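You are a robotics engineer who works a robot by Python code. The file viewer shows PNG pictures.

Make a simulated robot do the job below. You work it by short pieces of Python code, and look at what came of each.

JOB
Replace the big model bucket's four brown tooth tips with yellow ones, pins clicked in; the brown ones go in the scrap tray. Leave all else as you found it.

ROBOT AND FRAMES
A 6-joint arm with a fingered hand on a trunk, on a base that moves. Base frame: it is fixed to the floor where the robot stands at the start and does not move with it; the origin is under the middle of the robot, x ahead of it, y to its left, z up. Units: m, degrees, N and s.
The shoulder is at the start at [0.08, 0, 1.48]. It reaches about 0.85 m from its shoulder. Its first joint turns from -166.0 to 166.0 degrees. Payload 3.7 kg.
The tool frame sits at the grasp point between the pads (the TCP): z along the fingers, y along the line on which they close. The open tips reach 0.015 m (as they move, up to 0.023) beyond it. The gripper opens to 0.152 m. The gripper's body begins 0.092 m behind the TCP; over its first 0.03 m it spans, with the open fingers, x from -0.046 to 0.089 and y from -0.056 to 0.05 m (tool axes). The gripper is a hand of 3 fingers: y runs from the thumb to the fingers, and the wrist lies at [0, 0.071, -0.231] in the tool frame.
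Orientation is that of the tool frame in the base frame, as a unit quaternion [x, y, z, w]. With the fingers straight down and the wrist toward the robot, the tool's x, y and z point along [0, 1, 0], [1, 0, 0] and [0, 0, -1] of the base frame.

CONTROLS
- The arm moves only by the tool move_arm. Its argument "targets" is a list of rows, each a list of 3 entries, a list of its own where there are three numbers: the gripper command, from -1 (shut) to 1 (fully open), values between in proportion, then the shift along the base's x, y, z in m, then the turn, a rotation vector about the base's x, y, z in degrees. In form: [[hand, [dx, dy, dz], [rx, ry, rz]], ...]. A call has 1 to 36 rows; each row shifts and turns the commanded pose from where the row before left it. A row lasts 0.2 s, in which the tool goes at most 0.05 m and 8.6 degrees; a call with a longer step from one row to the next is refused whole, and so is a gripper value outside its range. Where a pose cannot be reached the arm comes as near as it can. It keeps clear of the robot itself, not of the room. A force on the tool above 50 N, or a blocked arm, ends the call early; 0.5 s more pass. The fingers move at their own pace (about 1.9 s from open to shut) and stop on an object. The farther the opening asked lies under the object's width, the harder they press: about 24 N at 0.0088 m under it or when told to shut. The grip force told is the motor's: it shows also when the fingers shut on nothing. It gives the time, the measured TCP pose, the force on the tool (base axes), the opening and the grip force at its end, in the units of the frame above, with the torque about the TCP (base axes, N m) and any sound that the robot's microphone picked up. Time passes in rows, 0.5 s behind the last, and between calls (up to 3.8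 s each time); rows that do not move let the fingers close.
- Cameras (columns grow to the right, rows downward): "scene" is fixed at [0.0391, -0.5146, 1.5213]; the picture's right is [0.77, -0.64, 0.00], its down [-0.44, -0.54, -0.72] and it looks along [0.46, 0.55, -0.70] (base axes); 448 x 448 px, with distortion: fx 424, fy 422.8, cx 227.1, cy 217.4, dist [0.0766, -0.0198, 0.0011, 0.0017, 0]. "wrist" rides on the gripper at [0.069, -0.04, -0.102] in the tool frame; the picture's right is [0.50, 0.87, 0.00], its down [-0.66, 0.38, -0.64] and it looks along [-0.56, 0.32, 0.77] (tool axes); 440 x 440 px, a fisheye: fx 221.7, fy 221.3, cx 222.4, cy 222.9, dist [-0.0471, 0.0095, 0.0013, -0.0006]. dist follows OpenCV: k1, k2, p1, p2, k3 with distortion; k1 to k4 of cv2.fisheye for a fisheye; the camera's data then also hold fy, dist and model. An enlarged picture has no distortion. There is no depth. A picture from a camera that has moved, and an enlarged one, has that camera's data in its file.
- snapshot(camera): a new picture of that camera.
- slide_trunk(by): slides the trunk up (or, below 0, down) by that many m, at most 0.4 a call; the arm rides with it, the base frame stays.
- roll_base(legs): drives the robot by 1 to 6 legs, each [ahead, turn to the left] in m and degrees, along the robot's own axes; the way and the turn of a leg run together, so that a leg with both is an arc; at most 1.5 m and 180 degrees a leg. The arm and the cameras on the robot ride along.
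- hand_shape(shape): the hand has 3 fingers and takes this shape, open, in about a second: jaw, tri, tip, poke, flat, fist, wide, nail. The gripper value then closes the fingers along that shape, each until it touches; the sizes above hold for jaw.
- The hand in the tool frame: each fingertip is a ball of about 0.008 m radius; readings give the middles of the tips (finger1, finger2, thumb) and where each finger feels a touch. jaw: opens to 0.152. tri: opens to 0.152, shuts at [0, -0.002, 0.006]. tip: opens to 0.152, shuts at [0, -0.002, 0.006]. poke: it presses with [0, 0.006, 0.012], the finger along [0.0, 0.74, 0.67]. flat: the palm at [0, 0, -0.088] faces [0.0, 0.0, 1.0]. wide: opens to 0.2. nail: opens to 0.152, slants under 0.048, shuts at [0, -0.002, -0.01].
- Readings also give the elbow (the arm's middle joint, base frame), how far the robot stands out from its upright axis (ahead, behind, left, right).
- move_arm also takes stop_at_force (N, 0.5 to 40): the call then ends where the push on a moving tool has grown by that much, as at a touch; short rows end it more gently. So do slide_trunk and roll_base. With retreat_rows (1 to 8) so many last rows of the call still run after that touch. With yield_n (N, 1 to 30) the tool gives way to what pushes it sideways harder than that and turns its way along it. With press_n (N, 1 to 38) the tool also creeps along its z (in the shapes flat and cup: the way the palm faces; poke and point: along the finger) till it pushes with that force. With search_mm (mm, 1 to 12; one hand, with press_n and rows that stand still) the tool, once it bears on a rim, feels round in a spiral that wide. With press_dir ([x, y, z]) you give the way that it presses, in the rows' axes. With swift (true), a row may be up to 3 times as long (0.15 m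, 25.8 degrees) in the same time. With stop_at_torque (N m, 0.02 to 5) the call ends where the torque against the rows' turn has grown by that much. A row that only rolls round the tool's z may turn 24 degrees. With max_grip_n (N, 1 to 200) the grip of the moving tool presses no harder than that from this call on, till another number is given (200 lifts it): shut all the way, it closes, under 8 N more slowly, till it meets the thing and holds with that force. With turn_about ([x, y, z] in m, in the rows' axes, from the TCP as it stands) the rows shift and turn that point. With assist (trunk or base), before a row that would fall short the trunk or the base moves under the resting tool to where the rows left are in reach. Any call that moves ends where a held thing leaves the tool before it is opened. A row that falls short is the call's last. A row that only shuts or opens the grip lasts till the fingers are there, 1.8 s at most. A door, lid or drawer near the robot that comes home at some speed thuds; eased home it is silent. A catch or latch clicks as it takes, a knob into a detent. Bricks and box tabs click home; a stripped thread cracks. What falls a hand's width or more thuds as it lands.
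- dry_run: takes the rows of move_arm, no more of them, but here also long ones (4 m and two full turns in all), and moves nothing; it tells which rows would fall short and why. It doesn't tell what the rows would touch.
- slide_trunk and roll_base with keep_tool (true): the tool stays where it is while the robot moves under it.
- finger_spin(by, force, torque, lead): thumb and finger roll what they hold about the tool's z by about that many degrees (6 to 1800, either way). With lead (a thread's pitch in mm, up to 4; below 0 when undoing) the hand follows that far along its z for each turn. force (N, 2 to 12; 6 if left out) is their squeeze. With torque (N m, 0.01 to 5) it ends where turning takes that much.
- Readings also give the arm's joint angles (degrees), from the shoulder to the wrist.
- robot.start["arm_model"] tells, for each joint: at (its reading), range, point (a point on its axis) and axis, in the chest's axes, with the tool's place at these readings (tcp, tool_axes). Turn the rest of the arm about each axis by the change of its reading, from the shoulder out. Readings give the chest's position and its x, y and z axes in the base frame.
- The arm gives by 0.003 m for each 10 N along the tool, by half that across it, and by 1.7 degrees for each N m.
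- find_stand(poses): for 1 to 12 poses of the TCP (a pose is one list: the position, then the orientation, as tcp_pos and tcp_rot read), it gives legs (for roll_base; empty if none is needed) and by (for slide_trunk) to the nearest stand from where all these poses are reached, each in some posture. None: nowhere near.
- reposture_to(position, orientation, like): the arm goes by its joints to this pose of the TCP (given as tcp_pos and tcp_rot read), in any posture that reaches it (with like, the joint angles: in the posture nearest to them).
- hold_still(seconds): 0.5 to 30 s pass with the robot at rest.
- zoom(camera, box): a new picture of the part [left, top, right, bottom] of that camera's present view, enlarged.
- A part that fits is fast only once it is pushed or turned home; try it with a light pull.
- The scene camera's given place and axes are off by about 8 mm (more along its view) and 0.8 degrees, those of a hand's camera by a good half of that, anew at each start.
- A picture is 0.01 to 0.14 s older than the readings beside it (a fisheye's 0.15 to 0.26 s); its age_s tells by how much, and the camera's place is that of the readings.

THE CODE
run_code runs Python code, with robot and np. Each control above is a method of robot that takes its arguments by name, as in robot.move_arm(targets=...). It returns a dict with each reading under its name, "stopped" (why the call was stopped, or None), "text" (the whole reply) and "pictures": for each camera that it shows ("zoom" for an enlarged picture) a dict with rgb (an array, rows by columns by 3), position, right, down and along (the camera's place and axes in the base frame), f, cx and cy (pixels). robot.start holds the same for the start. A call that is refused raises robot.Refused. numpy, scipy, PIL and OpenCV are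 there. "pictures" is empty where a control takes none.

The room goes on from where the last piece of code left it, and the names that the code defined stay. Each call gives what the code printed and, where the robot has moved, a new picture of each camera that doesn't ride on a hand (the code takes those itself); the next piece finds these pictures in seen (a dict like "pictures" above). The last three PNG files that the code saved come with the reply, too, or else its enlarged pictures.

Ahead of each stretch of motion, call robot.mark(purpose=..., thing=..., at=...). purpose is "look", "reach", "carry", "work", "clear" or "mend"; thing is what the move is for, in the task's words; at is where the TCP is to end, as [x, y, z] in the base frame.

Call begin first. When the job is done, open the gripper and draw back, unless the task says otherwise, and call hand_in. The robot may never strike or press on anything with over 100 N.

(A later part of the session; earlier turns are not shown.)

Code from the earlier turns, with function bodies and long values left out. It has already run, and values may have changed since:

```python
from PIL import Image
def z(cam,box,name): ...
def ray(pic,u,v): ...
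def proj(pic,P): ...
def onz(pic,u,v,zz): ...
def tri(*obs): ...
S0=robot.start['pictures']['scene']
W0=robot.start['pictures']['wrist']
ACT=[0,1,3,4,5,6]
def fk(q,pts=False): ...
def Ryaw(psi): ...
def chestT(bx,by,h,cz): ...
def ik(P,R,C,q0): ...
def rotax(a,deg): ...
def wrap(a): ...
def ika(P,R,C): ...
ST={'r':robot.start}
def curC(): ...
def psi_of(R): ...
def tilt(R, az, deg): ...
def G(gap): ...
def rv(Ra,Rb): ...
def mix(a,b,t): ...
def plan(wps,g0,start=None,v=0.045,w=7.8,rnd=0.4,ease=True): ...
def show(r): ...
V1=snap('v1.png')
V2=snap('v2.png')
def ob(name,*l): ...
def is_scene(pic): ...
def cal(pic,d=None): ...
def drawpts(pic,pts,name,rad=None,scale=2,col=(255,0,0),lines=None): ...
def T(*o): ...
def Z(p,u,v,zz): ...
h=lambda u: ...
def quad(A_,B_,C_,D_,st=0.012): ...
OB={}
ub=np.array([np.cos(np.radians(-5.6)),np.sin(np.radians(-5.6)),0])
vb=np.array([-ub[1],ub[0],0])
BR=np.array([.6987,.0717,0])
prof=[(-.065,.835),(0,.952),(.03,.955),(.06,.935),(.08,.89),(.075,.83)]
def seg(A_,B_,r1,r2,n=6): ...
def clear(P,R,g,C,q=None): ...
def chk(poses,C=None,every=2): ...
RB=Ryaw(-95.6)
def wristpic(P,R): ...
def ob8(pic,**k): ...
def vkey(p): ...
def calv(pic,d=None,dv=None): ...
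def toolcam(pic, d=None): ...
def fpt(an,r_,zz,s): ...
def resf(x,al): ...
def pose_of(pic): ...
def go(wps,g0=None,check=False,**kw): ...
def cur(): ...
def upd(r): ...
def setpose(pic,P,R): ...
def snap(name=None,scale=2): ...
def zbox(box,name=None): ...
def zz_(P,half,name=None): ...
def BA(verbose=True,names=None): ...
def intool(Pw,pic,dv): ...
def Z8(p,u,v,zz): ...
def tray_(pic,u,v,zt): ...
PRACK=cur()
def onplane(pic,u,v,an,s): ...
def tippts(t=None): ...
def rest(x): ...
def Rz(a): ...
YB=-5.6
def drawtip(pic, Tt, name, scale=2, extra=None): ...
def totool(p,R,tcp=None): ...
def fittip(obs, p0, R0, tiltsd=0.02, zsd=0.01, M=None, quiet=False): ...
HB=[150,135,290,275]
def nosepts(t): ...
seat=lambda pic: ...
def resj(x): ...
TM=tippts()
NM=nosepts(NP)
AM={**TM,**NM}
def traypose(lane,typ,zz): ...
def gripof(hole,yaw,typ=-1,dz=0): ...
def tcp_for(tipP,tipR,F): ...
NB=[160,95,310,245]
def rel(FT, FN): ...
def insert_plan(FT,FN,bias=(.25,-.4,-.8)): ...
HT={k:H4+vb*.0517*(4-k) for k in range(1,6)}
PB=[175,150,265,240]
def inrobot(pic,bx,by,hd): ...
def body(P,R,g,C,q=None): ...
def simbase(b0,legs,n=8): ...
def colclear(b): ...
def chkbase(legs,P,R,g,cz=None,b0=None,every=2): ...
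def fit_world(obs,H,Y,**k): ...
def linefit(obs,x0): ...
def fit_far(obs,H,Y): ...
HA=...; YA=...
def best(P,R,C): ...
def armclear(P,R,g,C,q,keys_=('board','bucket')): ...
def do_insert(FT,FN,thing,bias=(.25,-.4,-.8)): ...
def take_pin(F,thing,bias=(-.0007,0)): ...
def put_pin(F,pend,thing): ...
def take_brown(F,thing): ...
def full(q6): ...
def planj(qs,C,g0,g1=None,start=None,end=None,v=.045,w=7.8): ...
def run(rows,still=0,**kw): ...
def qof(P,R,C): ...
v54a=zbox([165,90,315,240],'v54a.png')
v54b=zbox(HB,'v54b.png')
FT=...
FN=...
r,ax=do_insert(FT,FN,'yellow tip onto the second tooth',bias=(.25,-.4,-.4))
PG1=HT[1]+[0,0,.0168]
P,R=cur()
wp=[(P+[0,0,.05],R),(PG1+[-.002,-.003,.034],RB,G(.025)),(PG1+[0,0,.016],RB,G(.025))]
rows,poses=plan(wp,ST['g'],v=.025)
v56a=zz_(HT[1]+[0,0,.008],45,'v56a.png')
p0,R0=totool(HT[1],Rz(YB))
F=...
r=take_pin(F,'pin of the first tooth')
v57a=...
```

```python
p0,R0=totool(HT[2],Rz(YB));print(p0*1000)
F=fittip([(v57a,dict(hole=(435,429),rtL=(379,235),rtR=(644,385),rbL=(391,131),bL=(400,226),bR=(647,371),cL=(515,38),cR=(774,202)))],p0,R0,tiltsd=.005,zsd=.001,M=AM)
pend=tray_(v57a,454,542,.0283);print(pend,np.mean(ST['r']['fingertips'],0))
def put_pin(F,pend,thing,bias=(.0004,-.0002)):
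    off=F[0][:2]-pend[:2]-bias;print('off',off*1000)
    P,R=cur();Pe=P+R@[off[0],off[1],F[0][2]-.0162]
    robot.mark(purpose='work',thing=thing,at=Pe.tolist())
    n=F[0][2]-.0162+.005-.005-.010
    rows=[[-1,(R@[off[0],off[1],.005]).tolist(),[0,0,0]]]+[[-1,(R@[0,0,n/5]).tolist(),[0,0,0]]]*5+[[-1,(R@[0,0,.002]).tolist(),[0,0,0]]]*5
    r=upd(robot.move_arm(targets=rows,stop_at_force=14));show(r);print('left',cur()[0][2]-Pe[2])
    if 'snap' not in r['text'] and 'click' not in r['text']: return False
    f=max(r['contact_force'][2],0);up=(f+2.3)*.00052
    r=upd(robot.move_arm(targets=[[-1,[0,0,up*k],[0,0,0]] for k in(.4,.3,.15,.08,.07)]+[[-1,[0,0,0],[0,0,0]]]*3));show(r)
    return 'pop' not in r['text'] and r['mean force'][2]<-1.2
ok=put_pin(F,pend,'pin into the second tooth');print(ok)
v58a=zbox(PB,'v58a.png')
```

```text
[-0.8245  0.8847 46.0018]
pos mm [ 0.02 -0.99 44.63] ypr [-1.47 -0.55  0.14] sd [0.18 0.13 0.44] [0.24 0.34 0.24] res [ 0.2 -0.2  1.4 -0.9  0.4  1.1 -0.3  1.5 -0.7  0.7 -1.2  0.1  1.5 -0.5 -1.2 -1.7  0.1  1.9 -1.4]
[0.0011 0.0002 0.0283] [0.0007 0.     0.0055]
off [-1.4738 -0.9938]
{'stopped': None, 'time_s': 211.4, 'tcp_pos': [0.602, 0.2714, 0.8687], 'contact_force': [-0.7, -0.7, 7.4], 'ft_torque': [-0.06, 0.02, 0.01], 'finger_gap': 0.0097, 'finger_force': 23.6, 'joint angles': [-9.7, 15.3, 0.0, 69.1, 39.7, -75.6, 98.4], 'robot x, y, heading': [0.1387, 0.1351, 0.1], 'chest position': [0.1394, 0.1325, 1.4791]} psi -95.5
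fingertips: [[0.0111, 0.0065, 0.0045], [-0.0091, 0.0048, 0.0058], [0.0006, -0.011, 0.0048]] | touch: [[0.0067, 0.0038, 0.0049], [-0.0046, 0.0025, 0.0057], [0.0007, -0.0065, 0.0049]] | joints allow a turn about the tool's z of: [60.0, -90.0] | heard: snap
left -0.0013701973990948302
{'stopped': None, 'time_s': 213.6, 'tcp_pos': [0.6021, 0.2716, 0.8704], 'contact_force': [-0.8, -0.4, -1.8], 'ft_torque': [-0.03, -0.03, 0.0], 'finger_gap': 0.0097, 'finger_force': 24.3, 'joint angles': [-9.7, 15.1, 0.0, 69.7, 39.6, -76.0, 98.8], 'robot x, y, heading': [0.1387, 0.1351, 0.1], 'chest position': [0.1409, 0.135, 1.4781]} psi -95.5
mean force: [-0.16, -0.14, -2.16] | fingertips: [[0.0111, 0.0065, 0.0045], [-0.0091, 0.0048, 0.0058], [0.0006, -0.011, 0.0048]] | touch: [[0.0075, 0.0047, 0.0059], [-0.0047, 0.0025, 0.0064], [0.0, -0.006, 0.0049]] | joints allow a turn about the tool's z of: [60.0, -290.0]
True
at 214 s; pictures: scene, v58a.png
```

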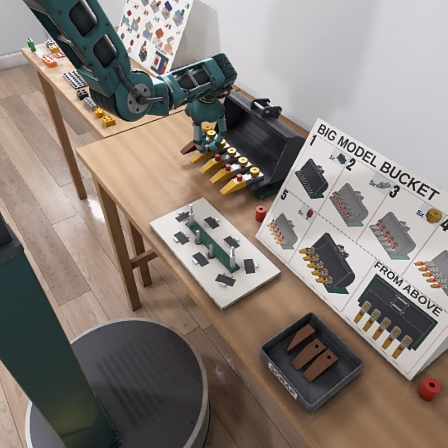

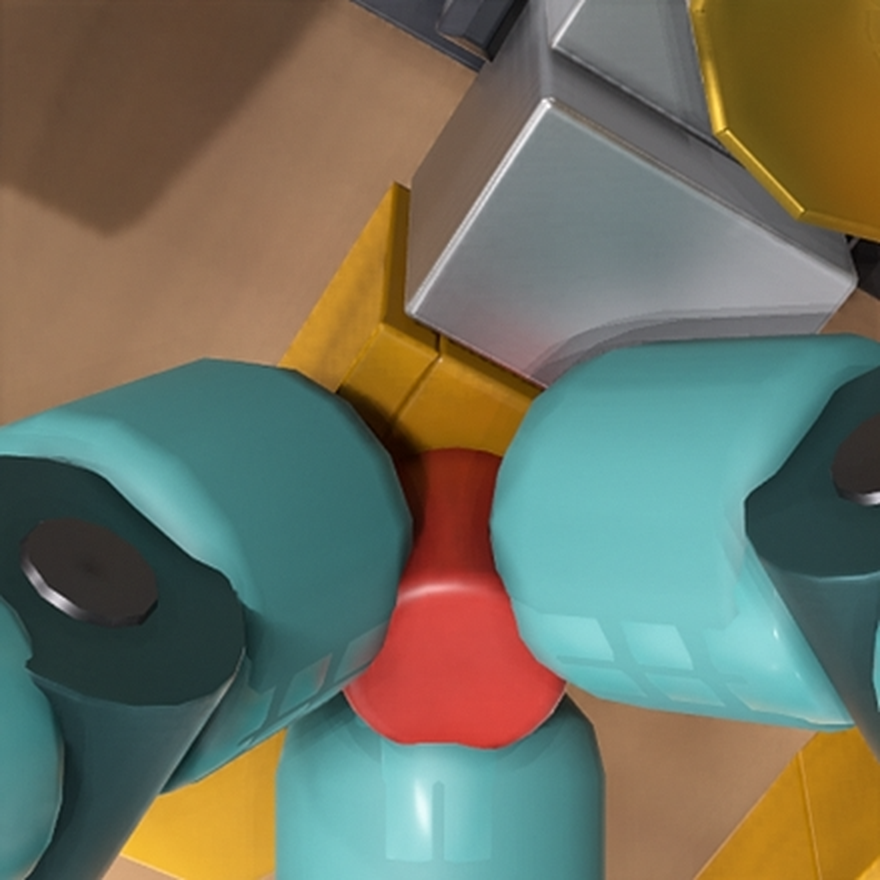

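```python
robot.mark(purpose='clear',thing='pin in the second tooth',at=(cur()[0]+[0,0,.03]).tolist())
r=upd(robot.move_arm(targets=[[G(.024),[0,0,-.0006],[0,0,0]],[G(.024),[0,0,0],[0,0,0]]]));ST['g']=G(.024);show(r)
G1,RG=gripof(HT[1],YB)
robot.mark(purpose='reach',thing='brown tip of the first tooth',at=G1.tolist())
P,R=cur()
go([(P+[0,0,.030],R,G(.03)),(G1+[0,-0.003,.044],RG,G(.044)),(G1+[0,0,.028],RG,G(.044))],v=.025,still=2)
v59a=zz_(HT[1]+[-.012,0,0],62,'v59a.png');V59=snap('v59.png')
```

```text
{'stopped': None, 'time_s': 215.0, 'tcp_pos': [0.6024, 0.2707, 0.8712], 'contact_force': [-0.1, -0.7, -0.6], 'ft_torque': [0.0, 0.0, 0.04], 'finger_gap': 0.024, 'finger_force': 0.0, 'joint angles': [-9.7, 15.1, 0.0, 69.8, 39.6, -76.1, 98.9], 'robot x, y, heading': [0.1387, 0.1351, 0.1], 'chest position': [0.1407, 0.1349, 1.4781]} psi -95.5
fingertips: [[0.0183, 0.0098, 0.0063], [-0.0181, 0.0102, 0.0063], [-0.0002, -0.0204, 0.0065]] | joints allow a turn about the tool's z of: [60.0, -140.0]
{'stopped': None, 'time_s': 216.5, 'tcp_pos': [0.5943, 0.3155, 0.8784], 'contact_force': [-0.3, 0.2, -0.2], 'ft_torque': [-0.02, 0.0, 0.0], 'finger_gap': 0.0433, 'finger_force': 0.0, 'joint angles': [-16.4, 14.8, 0.0, 72.1, 38.2, -72.8, 106.2], 'robot x, y, heading': [0.1387, 0.1351, 0.1], 'chest position': [0.1408, 0.1347, 1.4781]} psi -96.54
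mean force: [0.0, -0.02, -0.04] | fingertips: [[0.0261, 0.0152, 0.0058], [-0.0261, 0.0148, 0.0058], [-0.0001, -0.0303, 0.0057]] | joints allow a turn about the tool's z of: [50.0, -110.0]
rest [0.5943 0.3155 0.8784] [ 0.1  -0.24 -0.14]
at 217 s; pictures: scene, v59a.png, v59.png
```

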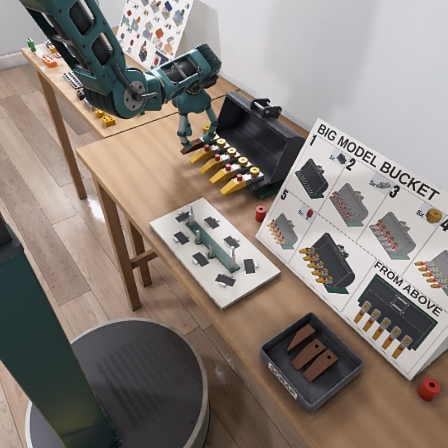

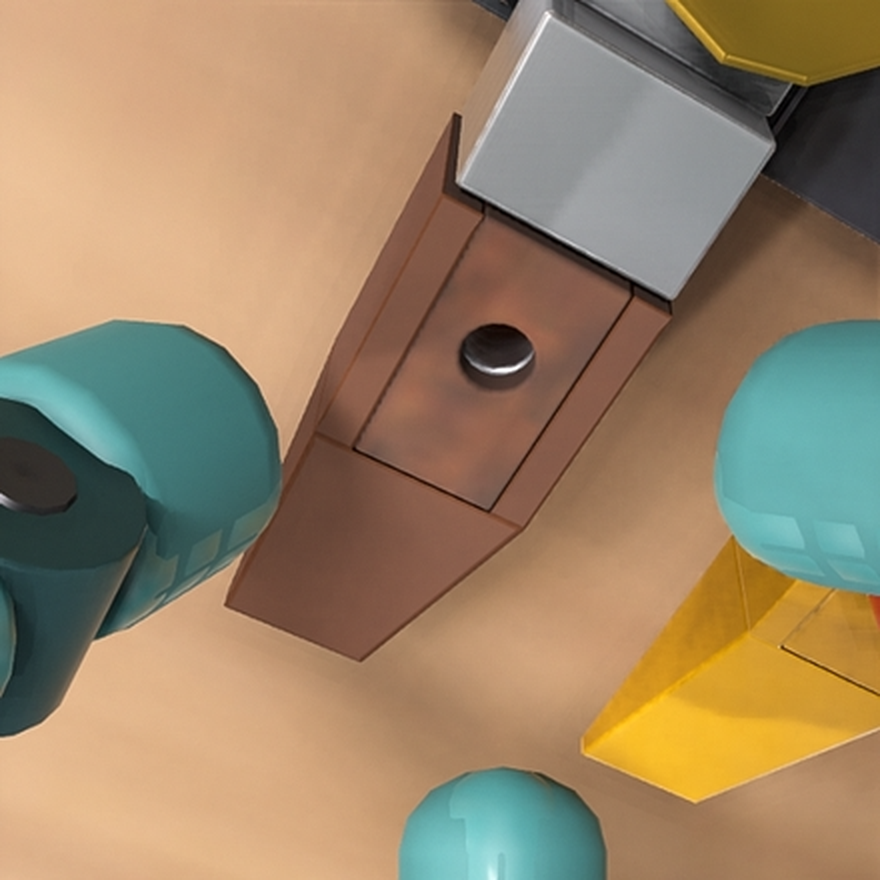

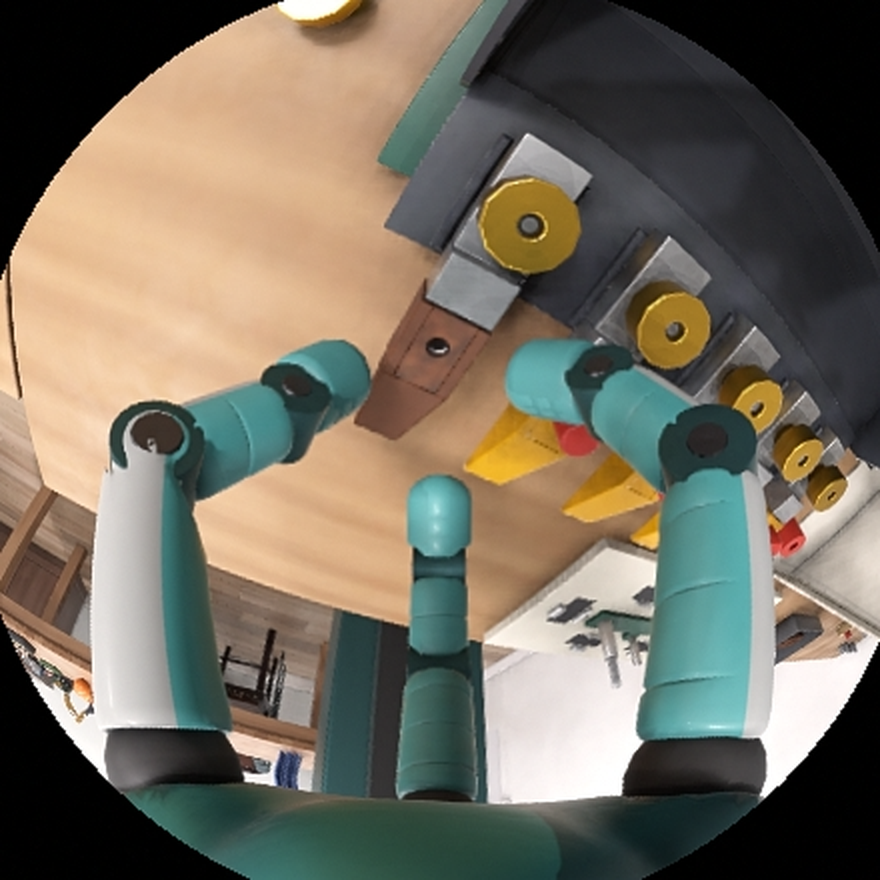

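```python
p0,R0=totool(HT[1],Rz(YB));print(p0*1000)
F=fittip([(v59a,dict(hole=(497,357),rtL=(444,192),rtR=(672,314),mtL=(315,431),mtR=(523,529),ptL=(224,605),ptR=(361,662),rbL=(456,112),bL=(459,182),bR=(672,302),cL=(549,8),cR=(776,143)))],p0,R0,tiltsd=.01,zsd=.001,M=AM)
r=take_brown(F,'brown tip of the first tooth')
v60a=zbox(NB,'v60a.png')
sz=robot.zoom(camera='scene',box=[252,302,372,422])['pictures']['zoom'];Image.fromarray(sz['rgb']).resize((896,896),Image.LANCZOS).save('sz.png')
```

```text
[12.8438 -7.6258 25.9671]
pos mm [13.99 -8.65 25.66] ypr [ 1.32 -1.66 -0.24] sd [0.13 0.09 0.32] [0.3  0.21 0.11] res [ 0.8 -0.6 -0.4 -1.6  0.1 -0.2 -0.4 -0.3  0.6 -0.1  0.   0.5 -0.1  0.6 -0.3 -0.2 -0.8  0.6  0.  -1.2  0.8  0.9 -0.3  1.3 -0.1  3.3 -0.3]
{'stopped': None, 'time_s': 218.1, 'tcp_pos': [0.5963, 0.3135, 0.8525], 'contact_force': [0.6, 0.2, 0.4], 'ft_torque': [0.05, 0.02, -0.02], 'finger_gap': 0.0433, 'finger_force': 0.1, 'joint angles': [-16.1, 16.4, 0.0, 63.9, 39.8, -67.7, 101.5], 'robot x, y, heading': [0.1387, 0.1351, 0.1], 'chest position': [0.1408, 0.1349, 1.4781]} psi -96.54
fingertips: [[0.0261, 0.0152, 0.0058], [-0.0261, 0.0148, 0.0058], [-0.0001, -0.0303, 0.0057]] | joints allow a turn about the tool's z of: [50.0, -70.0]
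rest [0.5963 0.3135 0.8525] [-0.01 -0.11 -0.  ]
{'stopped': None, 'time_s': 219.2, 'tcp_pos': [0.5959, 0.3137, 0.8523], 'contact_force': [-0.4, -0.1, 1.2], 'ft_torque': [0.02, 0.03, -0.02], 'finger_gap': 0.0281, 'finger_force': 17.8, 'joint angles': [-16.2, 16.3, 0.0, 63.9, 39.8, -67.7, 101.5], 'robot x, y, heading': [0.1387, 0.1351, 0.1], 'chest position': [0.1408, 0.135, 1.4781]} psi -96.54
mean force: [0.18, -0.06, -0.02] | fingertips: [[0.0153, 0.0081, 0.0039], [-0.014, 0.0086, 0.0043], [0.0002, -0.0251, 0.0064]] | touch: [[0.0154, 0.0032, 0.006], [-0.0143, 0.0013, 0.0062], [0.0002, -0.0199, 0.0061]] | joints allow a turn about the tool's z of: [50.0, -70.0]
{'stopped': None, 'time_s': 221.2, 'tcp_pos': [0.5598, 0.3169, 0.8518], 'contact_force': [0.3, -0.8, 0.1], 'ft_torque': [0.0, 0.01, 0.01], 'finger_gap': 0.0292, 'finger_force': 17.9, 'joint angles': [-18.2, 10.0, 0.0, 73.1, 38.8, -68.6, 105.0], 'robot x, y, heading': [0.1387, 0.1351, 0.1], 'chest position': [0.1406, 0.135, 1.4781]} psi -96.54
fingertips: [[0.0132, 0.007, 0.0037], [-0.0123, 0.0073, 0.0042], [-0.0003, -0.0263, 0.0064]] | touch: [[0.0126, 0.0016, 0.0057], [-0.012, 0.0012, 0.0055], [-0.0007, -0.0212, 0.0052]] | joints allow a turn about the tool's z of: [50.0, -300.0]
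at 221 s; pictures: scene, v60a.png, sz.png
```

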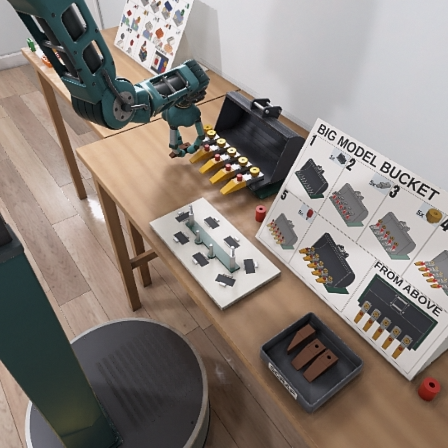

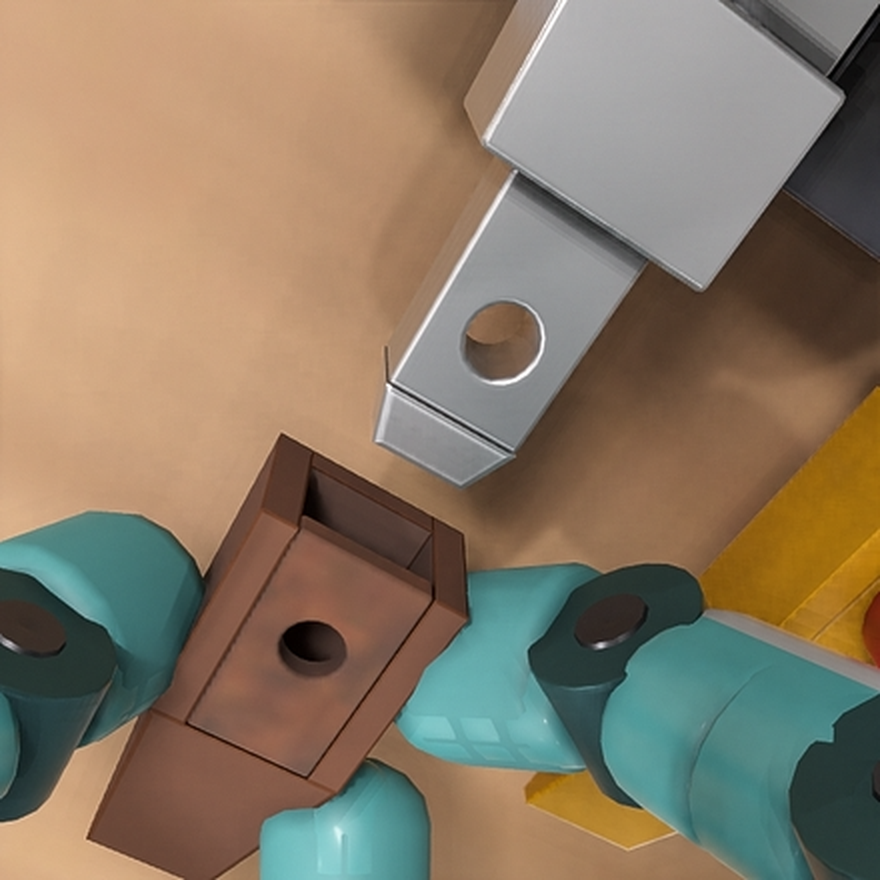

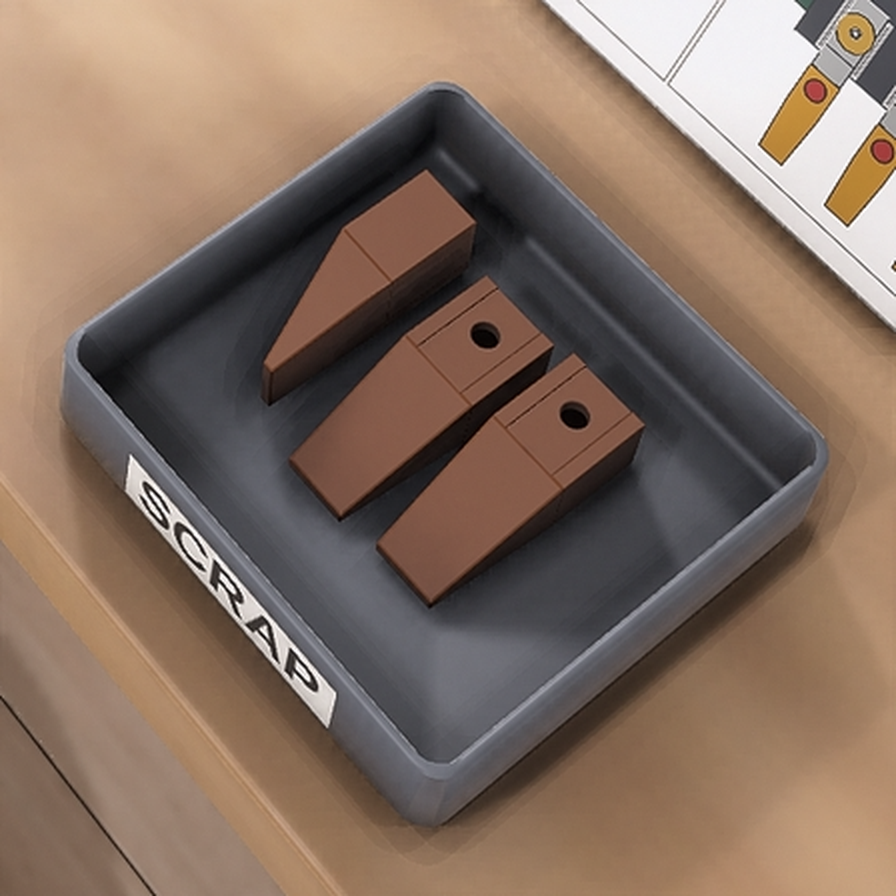

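```python
FN1=fittip([(v60a,dict(bL=(483,141),bR=(702,292),cR=(845,97),nh=(503,342),nL=(389,379),nR=(516,452),kL=(375,441),kR=(462,489)))],*totool(HT[1],Rz(YB)),tiltsd=.005,zsd=.0015,M=NM)
P,R=cur();print('nose1',P+R@FN1[0])
e1=[Z8(sz,*x) for x in((645,422,.82),(432,600,.804))];e2=[Z8(sz,*x) for x in((812,468,.824),(450,760,.824))];print(e1,e2)
ctr=(np.mean(e1,0)+np.mean(e2,0))/2;print(ctr)
yl=ctr[1]
Rd=tilt(Ryaw(176.5-91),-70,5);Pd=np.array([.392-.0085,yl+.0105,.845])
C=curC();qa=np.array(ST['r']['joint angles'])[ACT]
qb=qof([.545,.305,.915],tilt(Ryaw(-90),25,6),C);qc=qof(Pd+[.01,.04,.06],tilt(Ryaw(78),-68,6),C);qd=qof(Pd,Rd,C);print(qa,qb,qc,qd)
rows,poses=planj([qa,qb,[18,-6,108,0,-108,-5],qc,qd],C,-1,end=(Pd,Rd));chk(poses,C);print(robot.dry_run(targets=rows[:36])['text'][:200],len(rows))
```

```text
pos mm [ 46.   -10.55  -0.37] ypr [ 0.9   0.34 -0.31] sd [0.07 0.1  0.27] [0.3  0.26 0.19] res [ 1.2  1.6  1.2 -0.3 -0.2 -0.7 -1.1 -0.3 -0.1  0.4 -0.6  0.1 -0.  -0.2 -0.5 -0.4 -0.6  0.   0. ]
nose1 [0.6067 0.3221 0.8525]
[array([ 0.4263, -0.3452,  0.82  ]), array([ 0.3625, -0.3398,  0.804 ])] [array([ 0.4453, -0.3781,  0.824 ]), array([ 0.3301, -0.3717,  0.824 ])]
[ 0.3911 -0.3587  0.818 ]
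[-18.2  10.   73.1  38.8 -68.6 105. ] [-16.01     2.7471  95.3481  39.4979 -81.2014 104.1163] [  63.4574   16.9677   73.2866  -30.0709  -54.9757 -130.2368] [  68.0637   28.633    40.3858  -33.83    -31.6912 -129.2963]
0 [0.558 0.319 0.876] psi -94 D 0.504 (42, [-18, 7, 82, 39, -73, 105]) [(0.074, 'bucket', 'cam'), (0.161, 'small', 'cam')]
2 [0.537 0.271 0.916] psi -85 D 0.447 (28, [-13, 0, 99, 37, -87, 97]) [(0.125, 'bucket', 'cam'), (0.164, 'stand', 'finger')]
4 [0.548 0.213 0.916] psi -74 D 0.436 (21, [-7, -2, 103, 30, -94, 80]) [(0.116, 'bucket', 'finger'), (0.124, 'stand', 'finger')]
6 [0.557 0.162 0.919] psi -62 D 0.428 (16, [-2, -3, 105, 23, -99, 61]) [(0.11, 'bucket', 'finger'), (0.111, 'stand', 'finger')]
8 [0.559 0.117 0.923] psi -48 D 0.422 (12, [4, -5, 106, 16, -103, 41]) [(0.098, 'bucket', 'finger'), (0.106, 'stand', 'finger')]
10 [0.553 0.077 0.925] psi -31 D 0.418 (9, [11, -6, 108, 8, -106, 19]) [(0.076, 'stand', 'finger'), (0.084, 'board', 'finger')]
12 [0.539 0.042 0.925] psi -13 D 0.416 (7, [18, -6, 108, 0, -108, -5]) [(0.062, 'board', 'finger'), (0.071, 'stand', 'finger')]
14 [0.532 0.007 0.924] psi 5 D 0.421 (10, [26, -5, 107, -6, -105, -29]) [(0.042, 'board', 'finger'), (0.073, 'stand', 'finger')]
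16 [ 0.525 -0.031  0.921] psi 22 D 0.432 (15, [34, -3, 104, -11, -100, -52]) [(0.036, 'board', 'finger'), (0.057, 'stand', 'finger')]
18 [ 0.51  -0.075  0.916] psi 38 D 0.446 (22, [41, 0, 100, -16, -93, -73]) [(0.044, 'board', 'finger'), (0.069, 'stand', 'finger')]
20 [ 0.485 -0.128  0.91 ] psi 52 D 0.463 (30, [47, 4, 95, -20, -85, -93]) [(0.06, 'board', 'finger'), (0.07, 'stand', 'finger')]
22 [ 0.451 -0.189  0.906] psi 64 D 0.483 (40, [54, 8, 89, -24, -75, -111]) [(0.084, 'board', 'finger'), (0.101, 'stand', 'finger')]
24 [ 0.41  -0.262  0.905] psi 74 D 0.508 (46, [60, 13, 80, -28, -63, -126]) [(0.108, 'board', 'finger'), (0.175, 'stand', 'finger')]
26 [ 0.385 -0.343  0.888] psi 80 D 0.557 (42, [66, 22, 61, -32, -45, -130]) [(0.115, 'board', 'finger'), (0.161, 'small', 'finger')]
28 [ 0.384 -0.348  0.845] psi 85 D 0.591 (38, [68, 29, 40, -34, -32, -129]) [(0.097, 'board', 'finger'), (0.139, 'small', 'finger')]
every row is in reach
fingertips at the last pose, as now bent (base frame): [[0.373, -0.34, 0.84], [0.398, -0.342, 0.84], [0.384, -0.374, 0.84]] 29
at 221 s; pictures: scene
```

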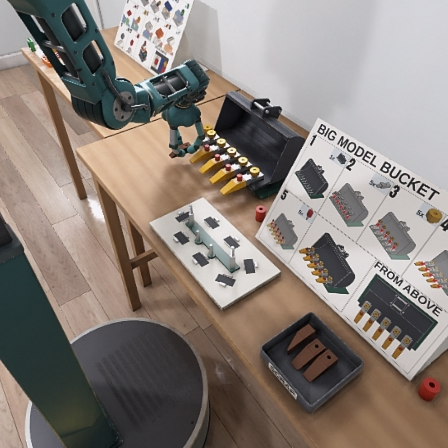

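```python
rows,poses=planj([qa,qb,[18,-9,110.5,0,-108,-5],qc,qd],C,-1,end=(Pd,Rd));chk(poses[10:22],C)
t=robot.dry_run(targets=rows)['text'];print(t[:100])
if t.startswith('every'):
    robot.mark(purpose='carry',thing='brown tip to the scrap tray',at=Pd.tolist())
    r=run(rows)
    if not r['stopped']:
        r=upd(robot.move_arm(targets=[[G(.042),[0,0,0],[0,0,0]]]));ST['g']=G(.042);show(r)
    V61=snap('v61.png')
```

```text
0 [0.535 0.08  0.923] psi -31 D 0.409 (9, [11, -8, 110, 8, -106, 19]) [(0.063, 'stand', 'finger'), (0.096, 'board', 'finger')]
2 [0.52  0.048 0.922] psi -13 D 0.406 (7, [18, -9, 111, 0, -108, -5]) [(0.058, 'stand', 'finger'), (0.077, 'board', 'finger')]
4 [0.515 0.015 0.921] psi 5 D 0.412 (10, [26, -8, 109, -6, -105, -29]) [(0.057, 'board', 'finger'), (0.061, 'stand', 'finger')]
6 [ 0.512 -0.022  0.918] psi 22 D 0.424 (15, [34, -5, 106, -11, -100, -52]) [(0.047, 'board', 'finger'), (0.05, 'stand', 'finger')]
8 [ 0.5   -0.068  0.913] psi 38 D 0.44 (22, [41, -2, 102, -16, -93, -73]) [(0.052, 'board', 'finger'), (0.058, 'stand', 'finger')]
10 [ 0.478 -0.122  0.908] psi 52 D 0.458 (30, [47, 2, 96, -20, -85, -93]) [(0.063, 'stand', 'finger'), (0.066, 'board', 'finger')]
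11 [ 0.464 -0.152  0.906] psi 58 D 0.469 (35, [51, 5, 93, -22, -80, -102]) [(0.074, 'stand', 'finger'), (0.076, 'board', 'finger')]
every row is in reach
fingertips at the last pose, as now bent (base frame): [[0.373, -0.34, 0.841],
{'stopped': None, 'time_s': 227.5, 'tcp_pos': [0.3838, -0.3482, 0.8436], 'contact_force': [0.1, 0.3, 0.5], 'ft_torque': [-0.02, 0.0, 0.0], 'finger_gap': 0.03, 'finger_force': 17.9, 'joint angles': [67.9, 28.8, 0.0, 39.8, -34.2, -31.4, -128.9], 'robot x, y, heading': [0.1387, 0.1351, 0.1], 'chest position': [0.1407, 0.1349, 1.4781]} psi 85.56
fingertips: [[0.0118, 0.0066, 0.0029], [-0.0121, 0.0073, 0.0024], [-0.0003, -0.0263, 0.0064]] | touch: [[0.012, 0.0019, 0.006], [-0.0119, 0.0018, 0.0036], [0.0001, -0.0216, 0.0057]] | joints allow a turn about the tool's z of: [20.0, -10.0]
{'stopped': None, 'time_s': 229.0, 'tcp_pos': [0.3855, -0.3477, 0.843], 'contact_force': [0.6, -0.4, -0.4], 'ft_torque': [0.0, 0.0, 0.0], 'finger_gap': 0.0423, 'finger_force': 0.0, 'joint angles': [67.9, 28.9, 0.0, 39.3, -34.5, -31.1, -128.4], 'robot x, y, heading': [0.1387, 0.1351, 0.1], 'chest position': [0.1407, 0.1347, 1.4781]} psi 85.33
mean force: [-0.04, -0.04, 0.03] | fingertips: [[0.0238, 0.0138, 0.0063], [-0.0244, 0.0145, 0.006], [-0.0001, -0.028, 0.0057]] | joints allow a turn about the tool's z of: [20.0, -10.0]
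at 229 s; pictures: scene, v61.png
```

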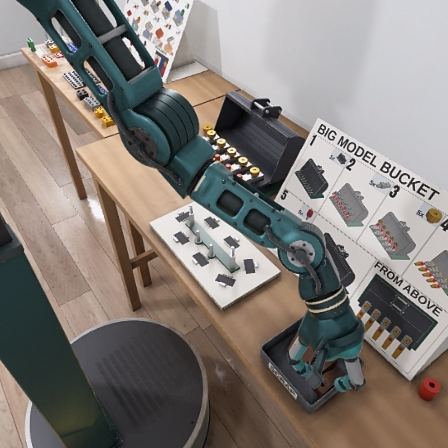

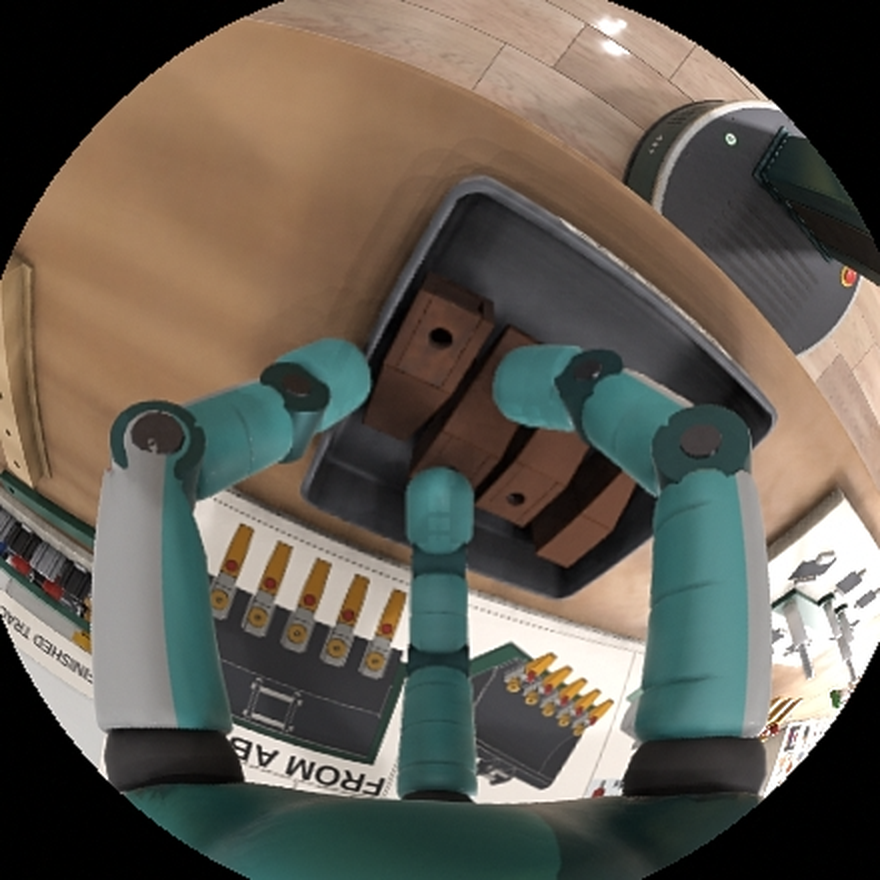

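```python
pts=[BR+ub*x+[0,0,zz]+vb*s for s in(0,.265) for x,zz in prof]
ims=[]
for pic in(V1,V2):
    q=calv(pic);q['rgb']=pic['rgb'];im=drawpts(q,pts,None,None,4,(0,255,0),[(pts[i],pts[i+1]) for i in(0,1,2,3,4,6,7,8,9,10)])
    c_=((proj(q,[.75,.22,.9]))*4).astype(int);x0=max(c_[0]-350,0);ims.append(im[c_[1]-350:c_[1]+350,x0:x0+700])
Image.fromarray(np.hstack(ims)).save('bk.png')
lg=robot.zoom(camera='scene',box=[70,150,230,320])['pictures']['zoom'];Image.fromarray(lg['rgb']).resize((896,896),Image.LANCZOS).save('lg.png')
print([Z(S0,u,v,0) for u,v in((131,309),(136,310),(141,306))],[Z(W0,h(u),h(v),0) for u,v in((536,140),(540,153))])
```

```text
[array([ 0.373 ,  0.5394, -0.    ]), array([0.3867, 0.5218, 0.    ]), array([0.413 , 0.5259, 0.    ])] [array([0.36  , 0.5443, 0.    ]), array([0.3849, 0.5223, 0.    ])]
at 229 s; pictures: bk.png, lg.png
```

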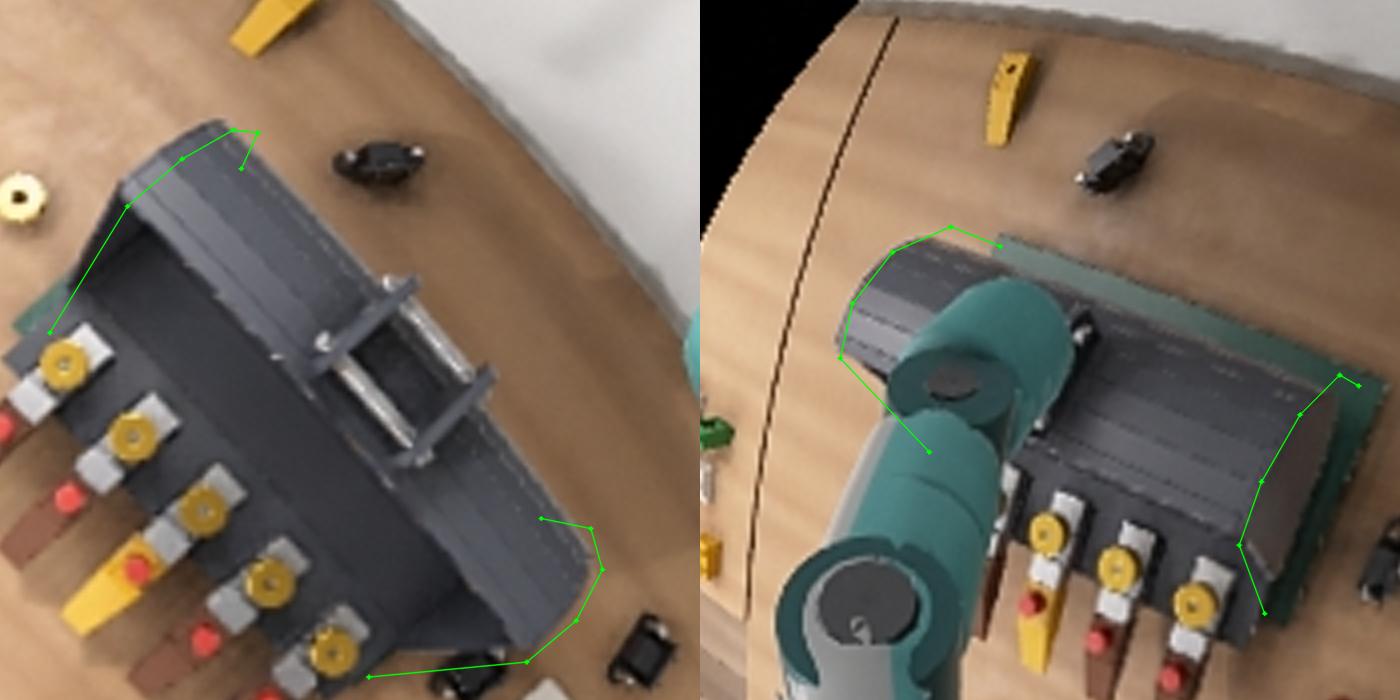

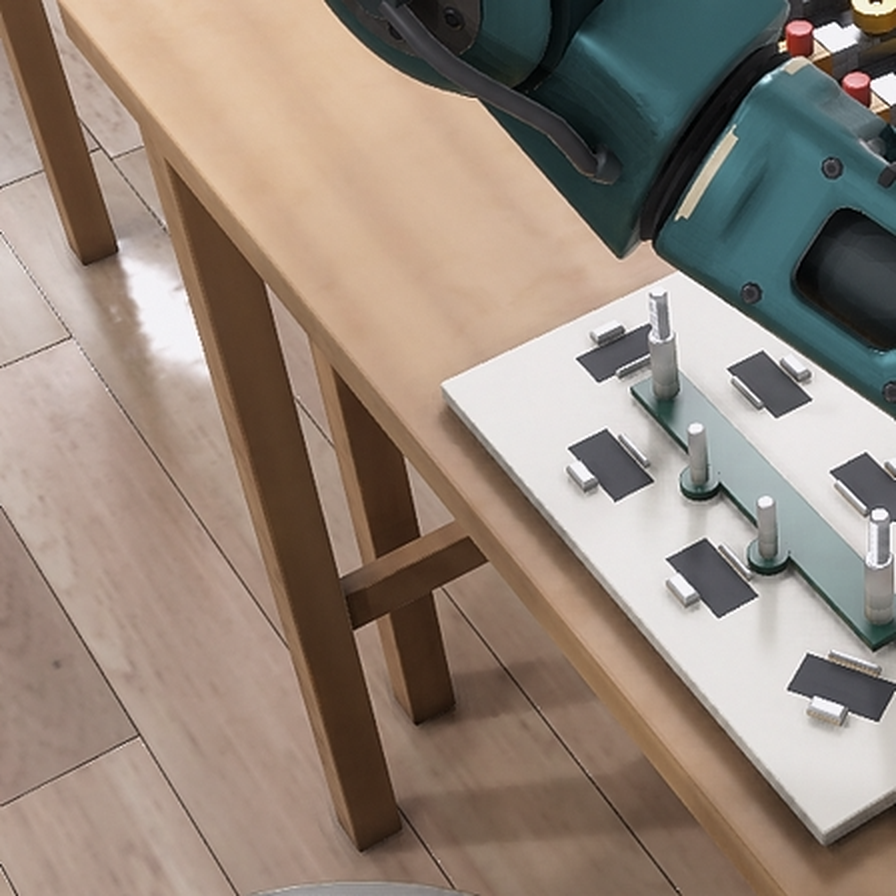

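```python
import inspect
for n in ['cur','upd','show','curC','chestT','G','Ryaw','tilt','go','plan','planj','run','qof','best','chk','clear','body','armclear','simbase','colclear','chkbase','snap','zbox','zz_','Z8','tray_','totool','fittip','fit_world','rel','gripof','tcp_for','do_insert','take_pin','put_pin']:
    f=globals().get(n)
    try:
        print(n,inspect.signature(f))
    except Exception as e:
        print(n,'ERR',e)
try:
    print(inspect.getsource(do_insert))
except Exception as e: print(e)
print(OB)
print(HA,YA,PRACK,HT)
print(TM); print(NM); print(AM)
print(ST['r']['text'])
p=snap('scene')
```

```text
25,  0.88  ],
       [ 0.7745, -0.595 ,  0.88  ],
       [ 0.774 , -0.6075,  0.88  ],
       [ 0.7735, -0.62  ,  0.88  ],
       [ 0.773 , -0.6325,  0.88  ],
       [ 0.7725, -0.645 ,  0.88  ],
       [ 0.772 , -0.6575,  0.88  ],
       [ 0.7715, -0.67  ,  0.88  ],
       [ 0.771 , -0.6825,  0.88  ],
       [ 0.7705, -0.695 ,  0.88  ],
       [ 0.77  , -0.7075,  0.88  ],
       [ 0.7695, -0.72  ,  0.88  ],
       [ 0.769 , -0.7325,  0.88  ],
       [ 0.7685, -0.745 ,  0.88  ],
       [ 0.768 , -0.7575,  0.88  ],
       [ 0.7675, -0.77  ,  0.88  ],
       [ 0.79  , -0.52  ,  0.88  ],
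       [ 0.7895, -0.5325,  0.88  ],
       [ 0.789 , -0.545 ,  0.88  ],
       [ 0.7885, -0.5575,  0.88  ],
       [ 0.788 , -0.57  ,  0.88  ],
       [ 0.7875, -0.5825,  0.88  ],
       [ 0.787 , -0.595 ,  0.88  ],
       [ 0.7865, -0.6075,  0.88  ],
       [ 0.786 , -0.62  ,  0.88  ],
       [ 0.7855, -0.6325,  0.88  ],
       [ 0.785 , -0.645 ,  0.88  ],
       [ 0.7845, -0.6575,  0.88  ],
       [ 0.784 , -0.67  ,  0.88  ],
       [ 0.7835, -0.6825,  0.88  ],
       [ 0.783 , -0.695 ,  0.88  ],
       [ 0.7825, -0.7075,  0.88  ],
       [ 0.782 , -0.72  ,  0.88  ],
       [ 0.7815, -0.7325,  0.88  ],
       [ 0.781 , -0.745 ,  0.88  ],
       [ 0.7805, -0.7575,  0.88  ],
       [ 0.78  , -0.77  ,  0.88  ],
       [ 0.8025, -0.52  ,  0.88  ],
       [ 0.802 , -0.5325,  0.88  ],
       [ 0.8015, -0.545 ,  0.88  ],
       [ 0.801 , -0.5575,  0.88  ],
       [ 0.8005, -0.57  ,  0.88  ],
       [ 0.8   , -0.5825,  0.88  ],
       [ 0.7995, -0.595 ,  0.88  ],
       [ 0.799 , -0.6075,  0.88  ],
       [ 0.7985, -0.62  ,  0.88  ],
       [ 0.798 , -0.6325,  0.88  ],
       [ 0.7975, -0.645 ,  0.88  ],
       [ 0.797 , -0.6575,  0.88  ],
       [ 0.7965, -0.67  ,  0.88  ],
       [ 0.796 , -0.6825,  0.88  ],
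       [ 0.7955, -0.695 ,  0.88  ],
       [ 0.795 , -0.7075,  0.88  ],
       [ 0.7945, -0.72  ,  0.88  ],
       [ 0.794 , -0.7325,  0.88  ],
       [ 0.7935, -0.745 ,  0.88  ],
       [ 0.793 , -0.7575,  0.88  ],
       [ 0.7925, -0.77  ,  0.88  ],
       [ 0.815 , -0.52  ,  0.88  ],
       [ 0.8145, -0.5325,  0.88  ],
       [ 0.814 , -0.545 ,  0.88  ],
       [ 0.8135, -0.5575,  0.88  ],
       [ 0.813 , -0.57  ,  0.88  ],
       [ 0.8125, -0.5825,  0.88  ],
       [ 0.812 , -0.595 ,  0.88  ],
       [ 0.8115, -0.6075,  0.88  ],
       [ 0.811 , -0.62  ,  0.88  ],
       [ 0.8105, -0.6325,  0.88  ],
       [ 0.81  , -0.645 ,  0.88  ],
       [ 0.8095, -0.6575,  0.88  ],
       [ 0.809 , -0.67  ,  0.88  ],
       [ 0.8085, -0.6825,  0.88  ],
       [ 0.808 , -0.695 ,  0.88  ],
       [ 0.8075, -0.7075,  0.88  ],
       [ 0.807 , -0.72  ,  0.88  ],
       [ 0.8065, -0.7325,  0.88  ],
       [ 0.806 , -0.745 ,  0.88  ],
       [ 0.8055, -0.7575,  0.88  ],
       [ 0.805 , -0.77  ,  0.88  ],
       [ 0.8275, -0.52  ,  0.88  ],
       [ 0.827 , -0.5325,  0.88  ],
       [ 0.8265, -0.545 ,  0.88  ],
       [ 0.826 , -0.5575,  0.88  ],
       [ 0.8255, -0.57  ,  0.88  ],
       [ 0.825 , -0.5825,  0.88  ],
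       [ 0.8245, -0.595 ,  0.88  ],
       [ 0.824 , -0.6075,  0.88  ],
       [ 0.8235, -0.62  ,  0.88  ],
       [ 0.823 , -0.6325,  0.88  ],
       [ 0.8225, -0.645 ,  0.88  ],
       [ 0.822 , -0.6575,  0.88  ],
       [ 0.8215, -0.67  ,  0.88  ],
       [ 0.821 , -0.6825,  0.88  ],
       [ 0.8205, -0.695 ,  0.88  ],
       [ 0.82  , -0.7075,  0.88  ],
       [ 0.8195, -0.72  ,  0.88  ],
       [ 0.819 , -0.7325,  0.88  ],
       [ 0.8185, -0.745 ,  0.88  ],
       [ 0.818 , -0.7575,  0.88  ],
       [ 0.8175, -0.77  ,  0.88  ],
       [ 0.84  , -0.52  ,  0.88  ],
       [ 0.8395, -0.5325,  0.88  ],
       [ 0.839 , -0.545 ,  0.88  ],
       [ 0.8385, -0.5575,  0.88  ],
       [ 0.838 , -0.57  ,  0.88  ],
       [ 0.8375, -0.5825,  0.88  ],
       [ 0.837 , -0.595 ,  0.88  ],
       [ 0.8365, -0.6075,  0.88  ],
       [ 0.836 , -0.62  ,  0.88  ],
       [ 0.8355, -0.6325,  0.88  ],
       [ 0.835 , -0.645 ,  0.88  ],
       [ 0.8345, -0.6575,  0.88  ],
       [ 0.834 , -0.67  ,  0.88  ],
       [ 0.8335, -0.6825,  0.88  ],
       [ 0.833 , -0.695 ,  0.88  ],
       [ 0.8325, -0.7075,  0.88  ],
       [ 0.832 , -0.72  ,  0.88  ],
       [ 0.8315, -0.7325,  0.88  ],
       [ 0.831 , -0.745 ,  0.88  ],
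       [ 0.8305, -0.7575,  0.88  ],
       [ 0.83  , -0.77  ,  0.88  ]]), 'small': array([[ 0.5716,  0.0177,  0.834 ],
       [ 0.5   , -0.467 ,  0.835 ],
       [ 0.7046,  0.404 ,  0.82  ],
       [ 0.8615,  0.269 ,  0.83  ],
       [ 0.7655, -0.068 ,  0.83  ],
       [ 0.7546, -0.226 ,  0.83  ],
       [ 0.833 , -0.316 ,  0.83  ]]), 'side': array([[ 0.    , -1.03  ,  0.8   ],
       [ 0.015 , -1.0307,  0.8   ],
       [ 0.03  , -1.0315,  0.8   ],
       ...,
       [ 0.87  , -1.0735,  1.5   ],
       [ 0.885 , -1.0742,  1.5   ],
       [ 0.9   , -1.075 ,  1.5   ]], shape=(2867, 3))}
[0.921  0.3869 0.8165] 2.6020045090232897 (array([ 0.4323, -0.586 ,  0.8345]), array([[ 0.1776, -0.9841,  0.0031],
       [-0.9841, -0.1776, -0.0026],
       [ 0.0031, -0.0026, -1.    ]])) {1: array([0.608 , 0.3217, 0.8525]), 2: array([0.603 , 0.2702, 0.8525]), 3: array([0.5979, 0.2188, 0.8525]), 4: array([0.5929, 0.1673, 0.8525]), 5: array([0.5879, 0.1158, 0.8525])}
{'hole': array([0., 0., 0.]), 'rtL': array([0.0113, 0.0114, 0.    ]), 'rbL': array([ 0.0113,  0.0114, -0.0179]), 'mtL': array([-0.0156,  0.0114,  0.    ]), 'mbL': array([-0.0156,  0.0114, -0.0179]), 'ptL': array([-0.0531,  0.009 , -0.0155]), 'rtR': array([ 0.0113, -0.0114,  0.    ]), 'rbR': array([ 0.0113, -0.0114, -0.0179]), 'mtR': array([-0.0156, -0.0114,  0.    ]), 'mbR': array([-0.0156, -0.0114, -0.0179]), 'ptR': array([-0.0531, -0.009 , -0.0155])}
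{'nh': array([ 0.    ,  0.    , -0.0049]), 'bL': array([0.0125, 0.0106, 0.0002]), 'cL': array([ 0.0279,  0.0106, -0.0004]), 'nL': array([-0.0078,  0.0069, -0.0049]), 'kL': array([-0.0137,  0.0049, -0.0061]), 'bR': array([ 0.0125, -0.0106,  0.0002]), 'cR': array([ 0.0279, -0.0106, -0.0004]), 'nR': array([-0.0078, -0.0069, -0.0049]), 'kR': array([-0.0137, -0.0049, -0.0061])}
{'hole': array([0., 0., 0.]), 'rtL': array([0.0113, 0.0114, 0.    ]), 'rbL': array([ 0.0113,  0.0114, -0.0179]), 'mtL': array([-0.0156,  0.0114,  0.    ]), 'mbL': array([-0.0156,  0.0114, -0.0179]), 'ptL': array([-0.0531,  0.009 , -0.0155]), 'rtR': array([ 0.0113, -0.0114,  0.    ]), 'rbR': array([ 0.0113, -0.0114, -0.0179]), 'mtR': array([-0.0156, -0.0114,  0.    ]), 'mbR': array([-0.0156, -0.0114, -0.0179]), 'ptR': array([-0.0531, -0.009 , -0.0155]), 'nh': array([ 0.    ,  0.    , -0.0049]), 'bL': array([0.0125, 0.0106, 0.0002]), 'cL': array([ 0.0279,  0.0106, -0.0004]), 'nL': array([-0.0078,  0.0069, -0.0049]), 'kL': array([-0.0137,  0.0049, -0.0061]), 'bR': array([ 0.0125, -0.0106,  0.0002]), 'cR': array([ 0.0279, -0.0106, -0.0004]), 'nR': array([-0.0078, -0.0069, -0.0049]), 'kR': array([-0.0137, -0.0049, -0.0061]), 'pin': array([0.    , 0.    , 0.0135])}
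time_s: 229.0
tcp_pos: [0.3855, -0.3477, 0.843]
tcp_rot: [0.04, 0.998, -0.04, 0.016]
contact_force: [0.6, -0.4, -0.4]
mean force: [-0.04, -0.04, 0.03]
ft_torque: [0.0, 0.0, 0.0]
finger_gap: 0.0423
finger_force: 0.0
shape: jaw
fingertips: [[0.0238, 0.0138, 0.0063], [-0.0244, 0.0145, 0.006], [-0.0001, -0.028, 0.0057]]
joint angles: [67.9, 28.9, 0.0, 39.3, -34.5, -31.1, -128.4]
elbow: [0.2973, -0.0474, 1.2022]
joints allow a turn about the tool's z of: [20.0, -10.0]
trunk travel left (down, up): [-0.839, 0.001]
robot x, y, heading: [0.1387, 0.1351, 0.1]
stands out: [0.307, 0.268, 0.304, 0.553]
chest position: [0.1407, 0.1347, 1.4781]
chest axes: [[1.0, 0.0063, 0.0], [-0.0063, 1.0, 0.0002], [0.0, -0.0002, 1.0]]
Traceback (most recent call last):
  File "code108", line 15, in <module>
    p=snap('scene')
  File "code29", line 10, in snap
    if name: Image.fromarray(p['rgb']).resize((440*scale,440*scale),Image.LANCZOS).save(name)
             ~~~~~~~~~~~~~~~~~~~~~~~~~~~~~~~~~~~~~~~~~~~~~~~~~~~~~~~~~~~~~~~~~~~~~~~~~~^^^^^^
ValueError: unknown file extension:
at 229 s; pictures: none, as the robot has not moved
```

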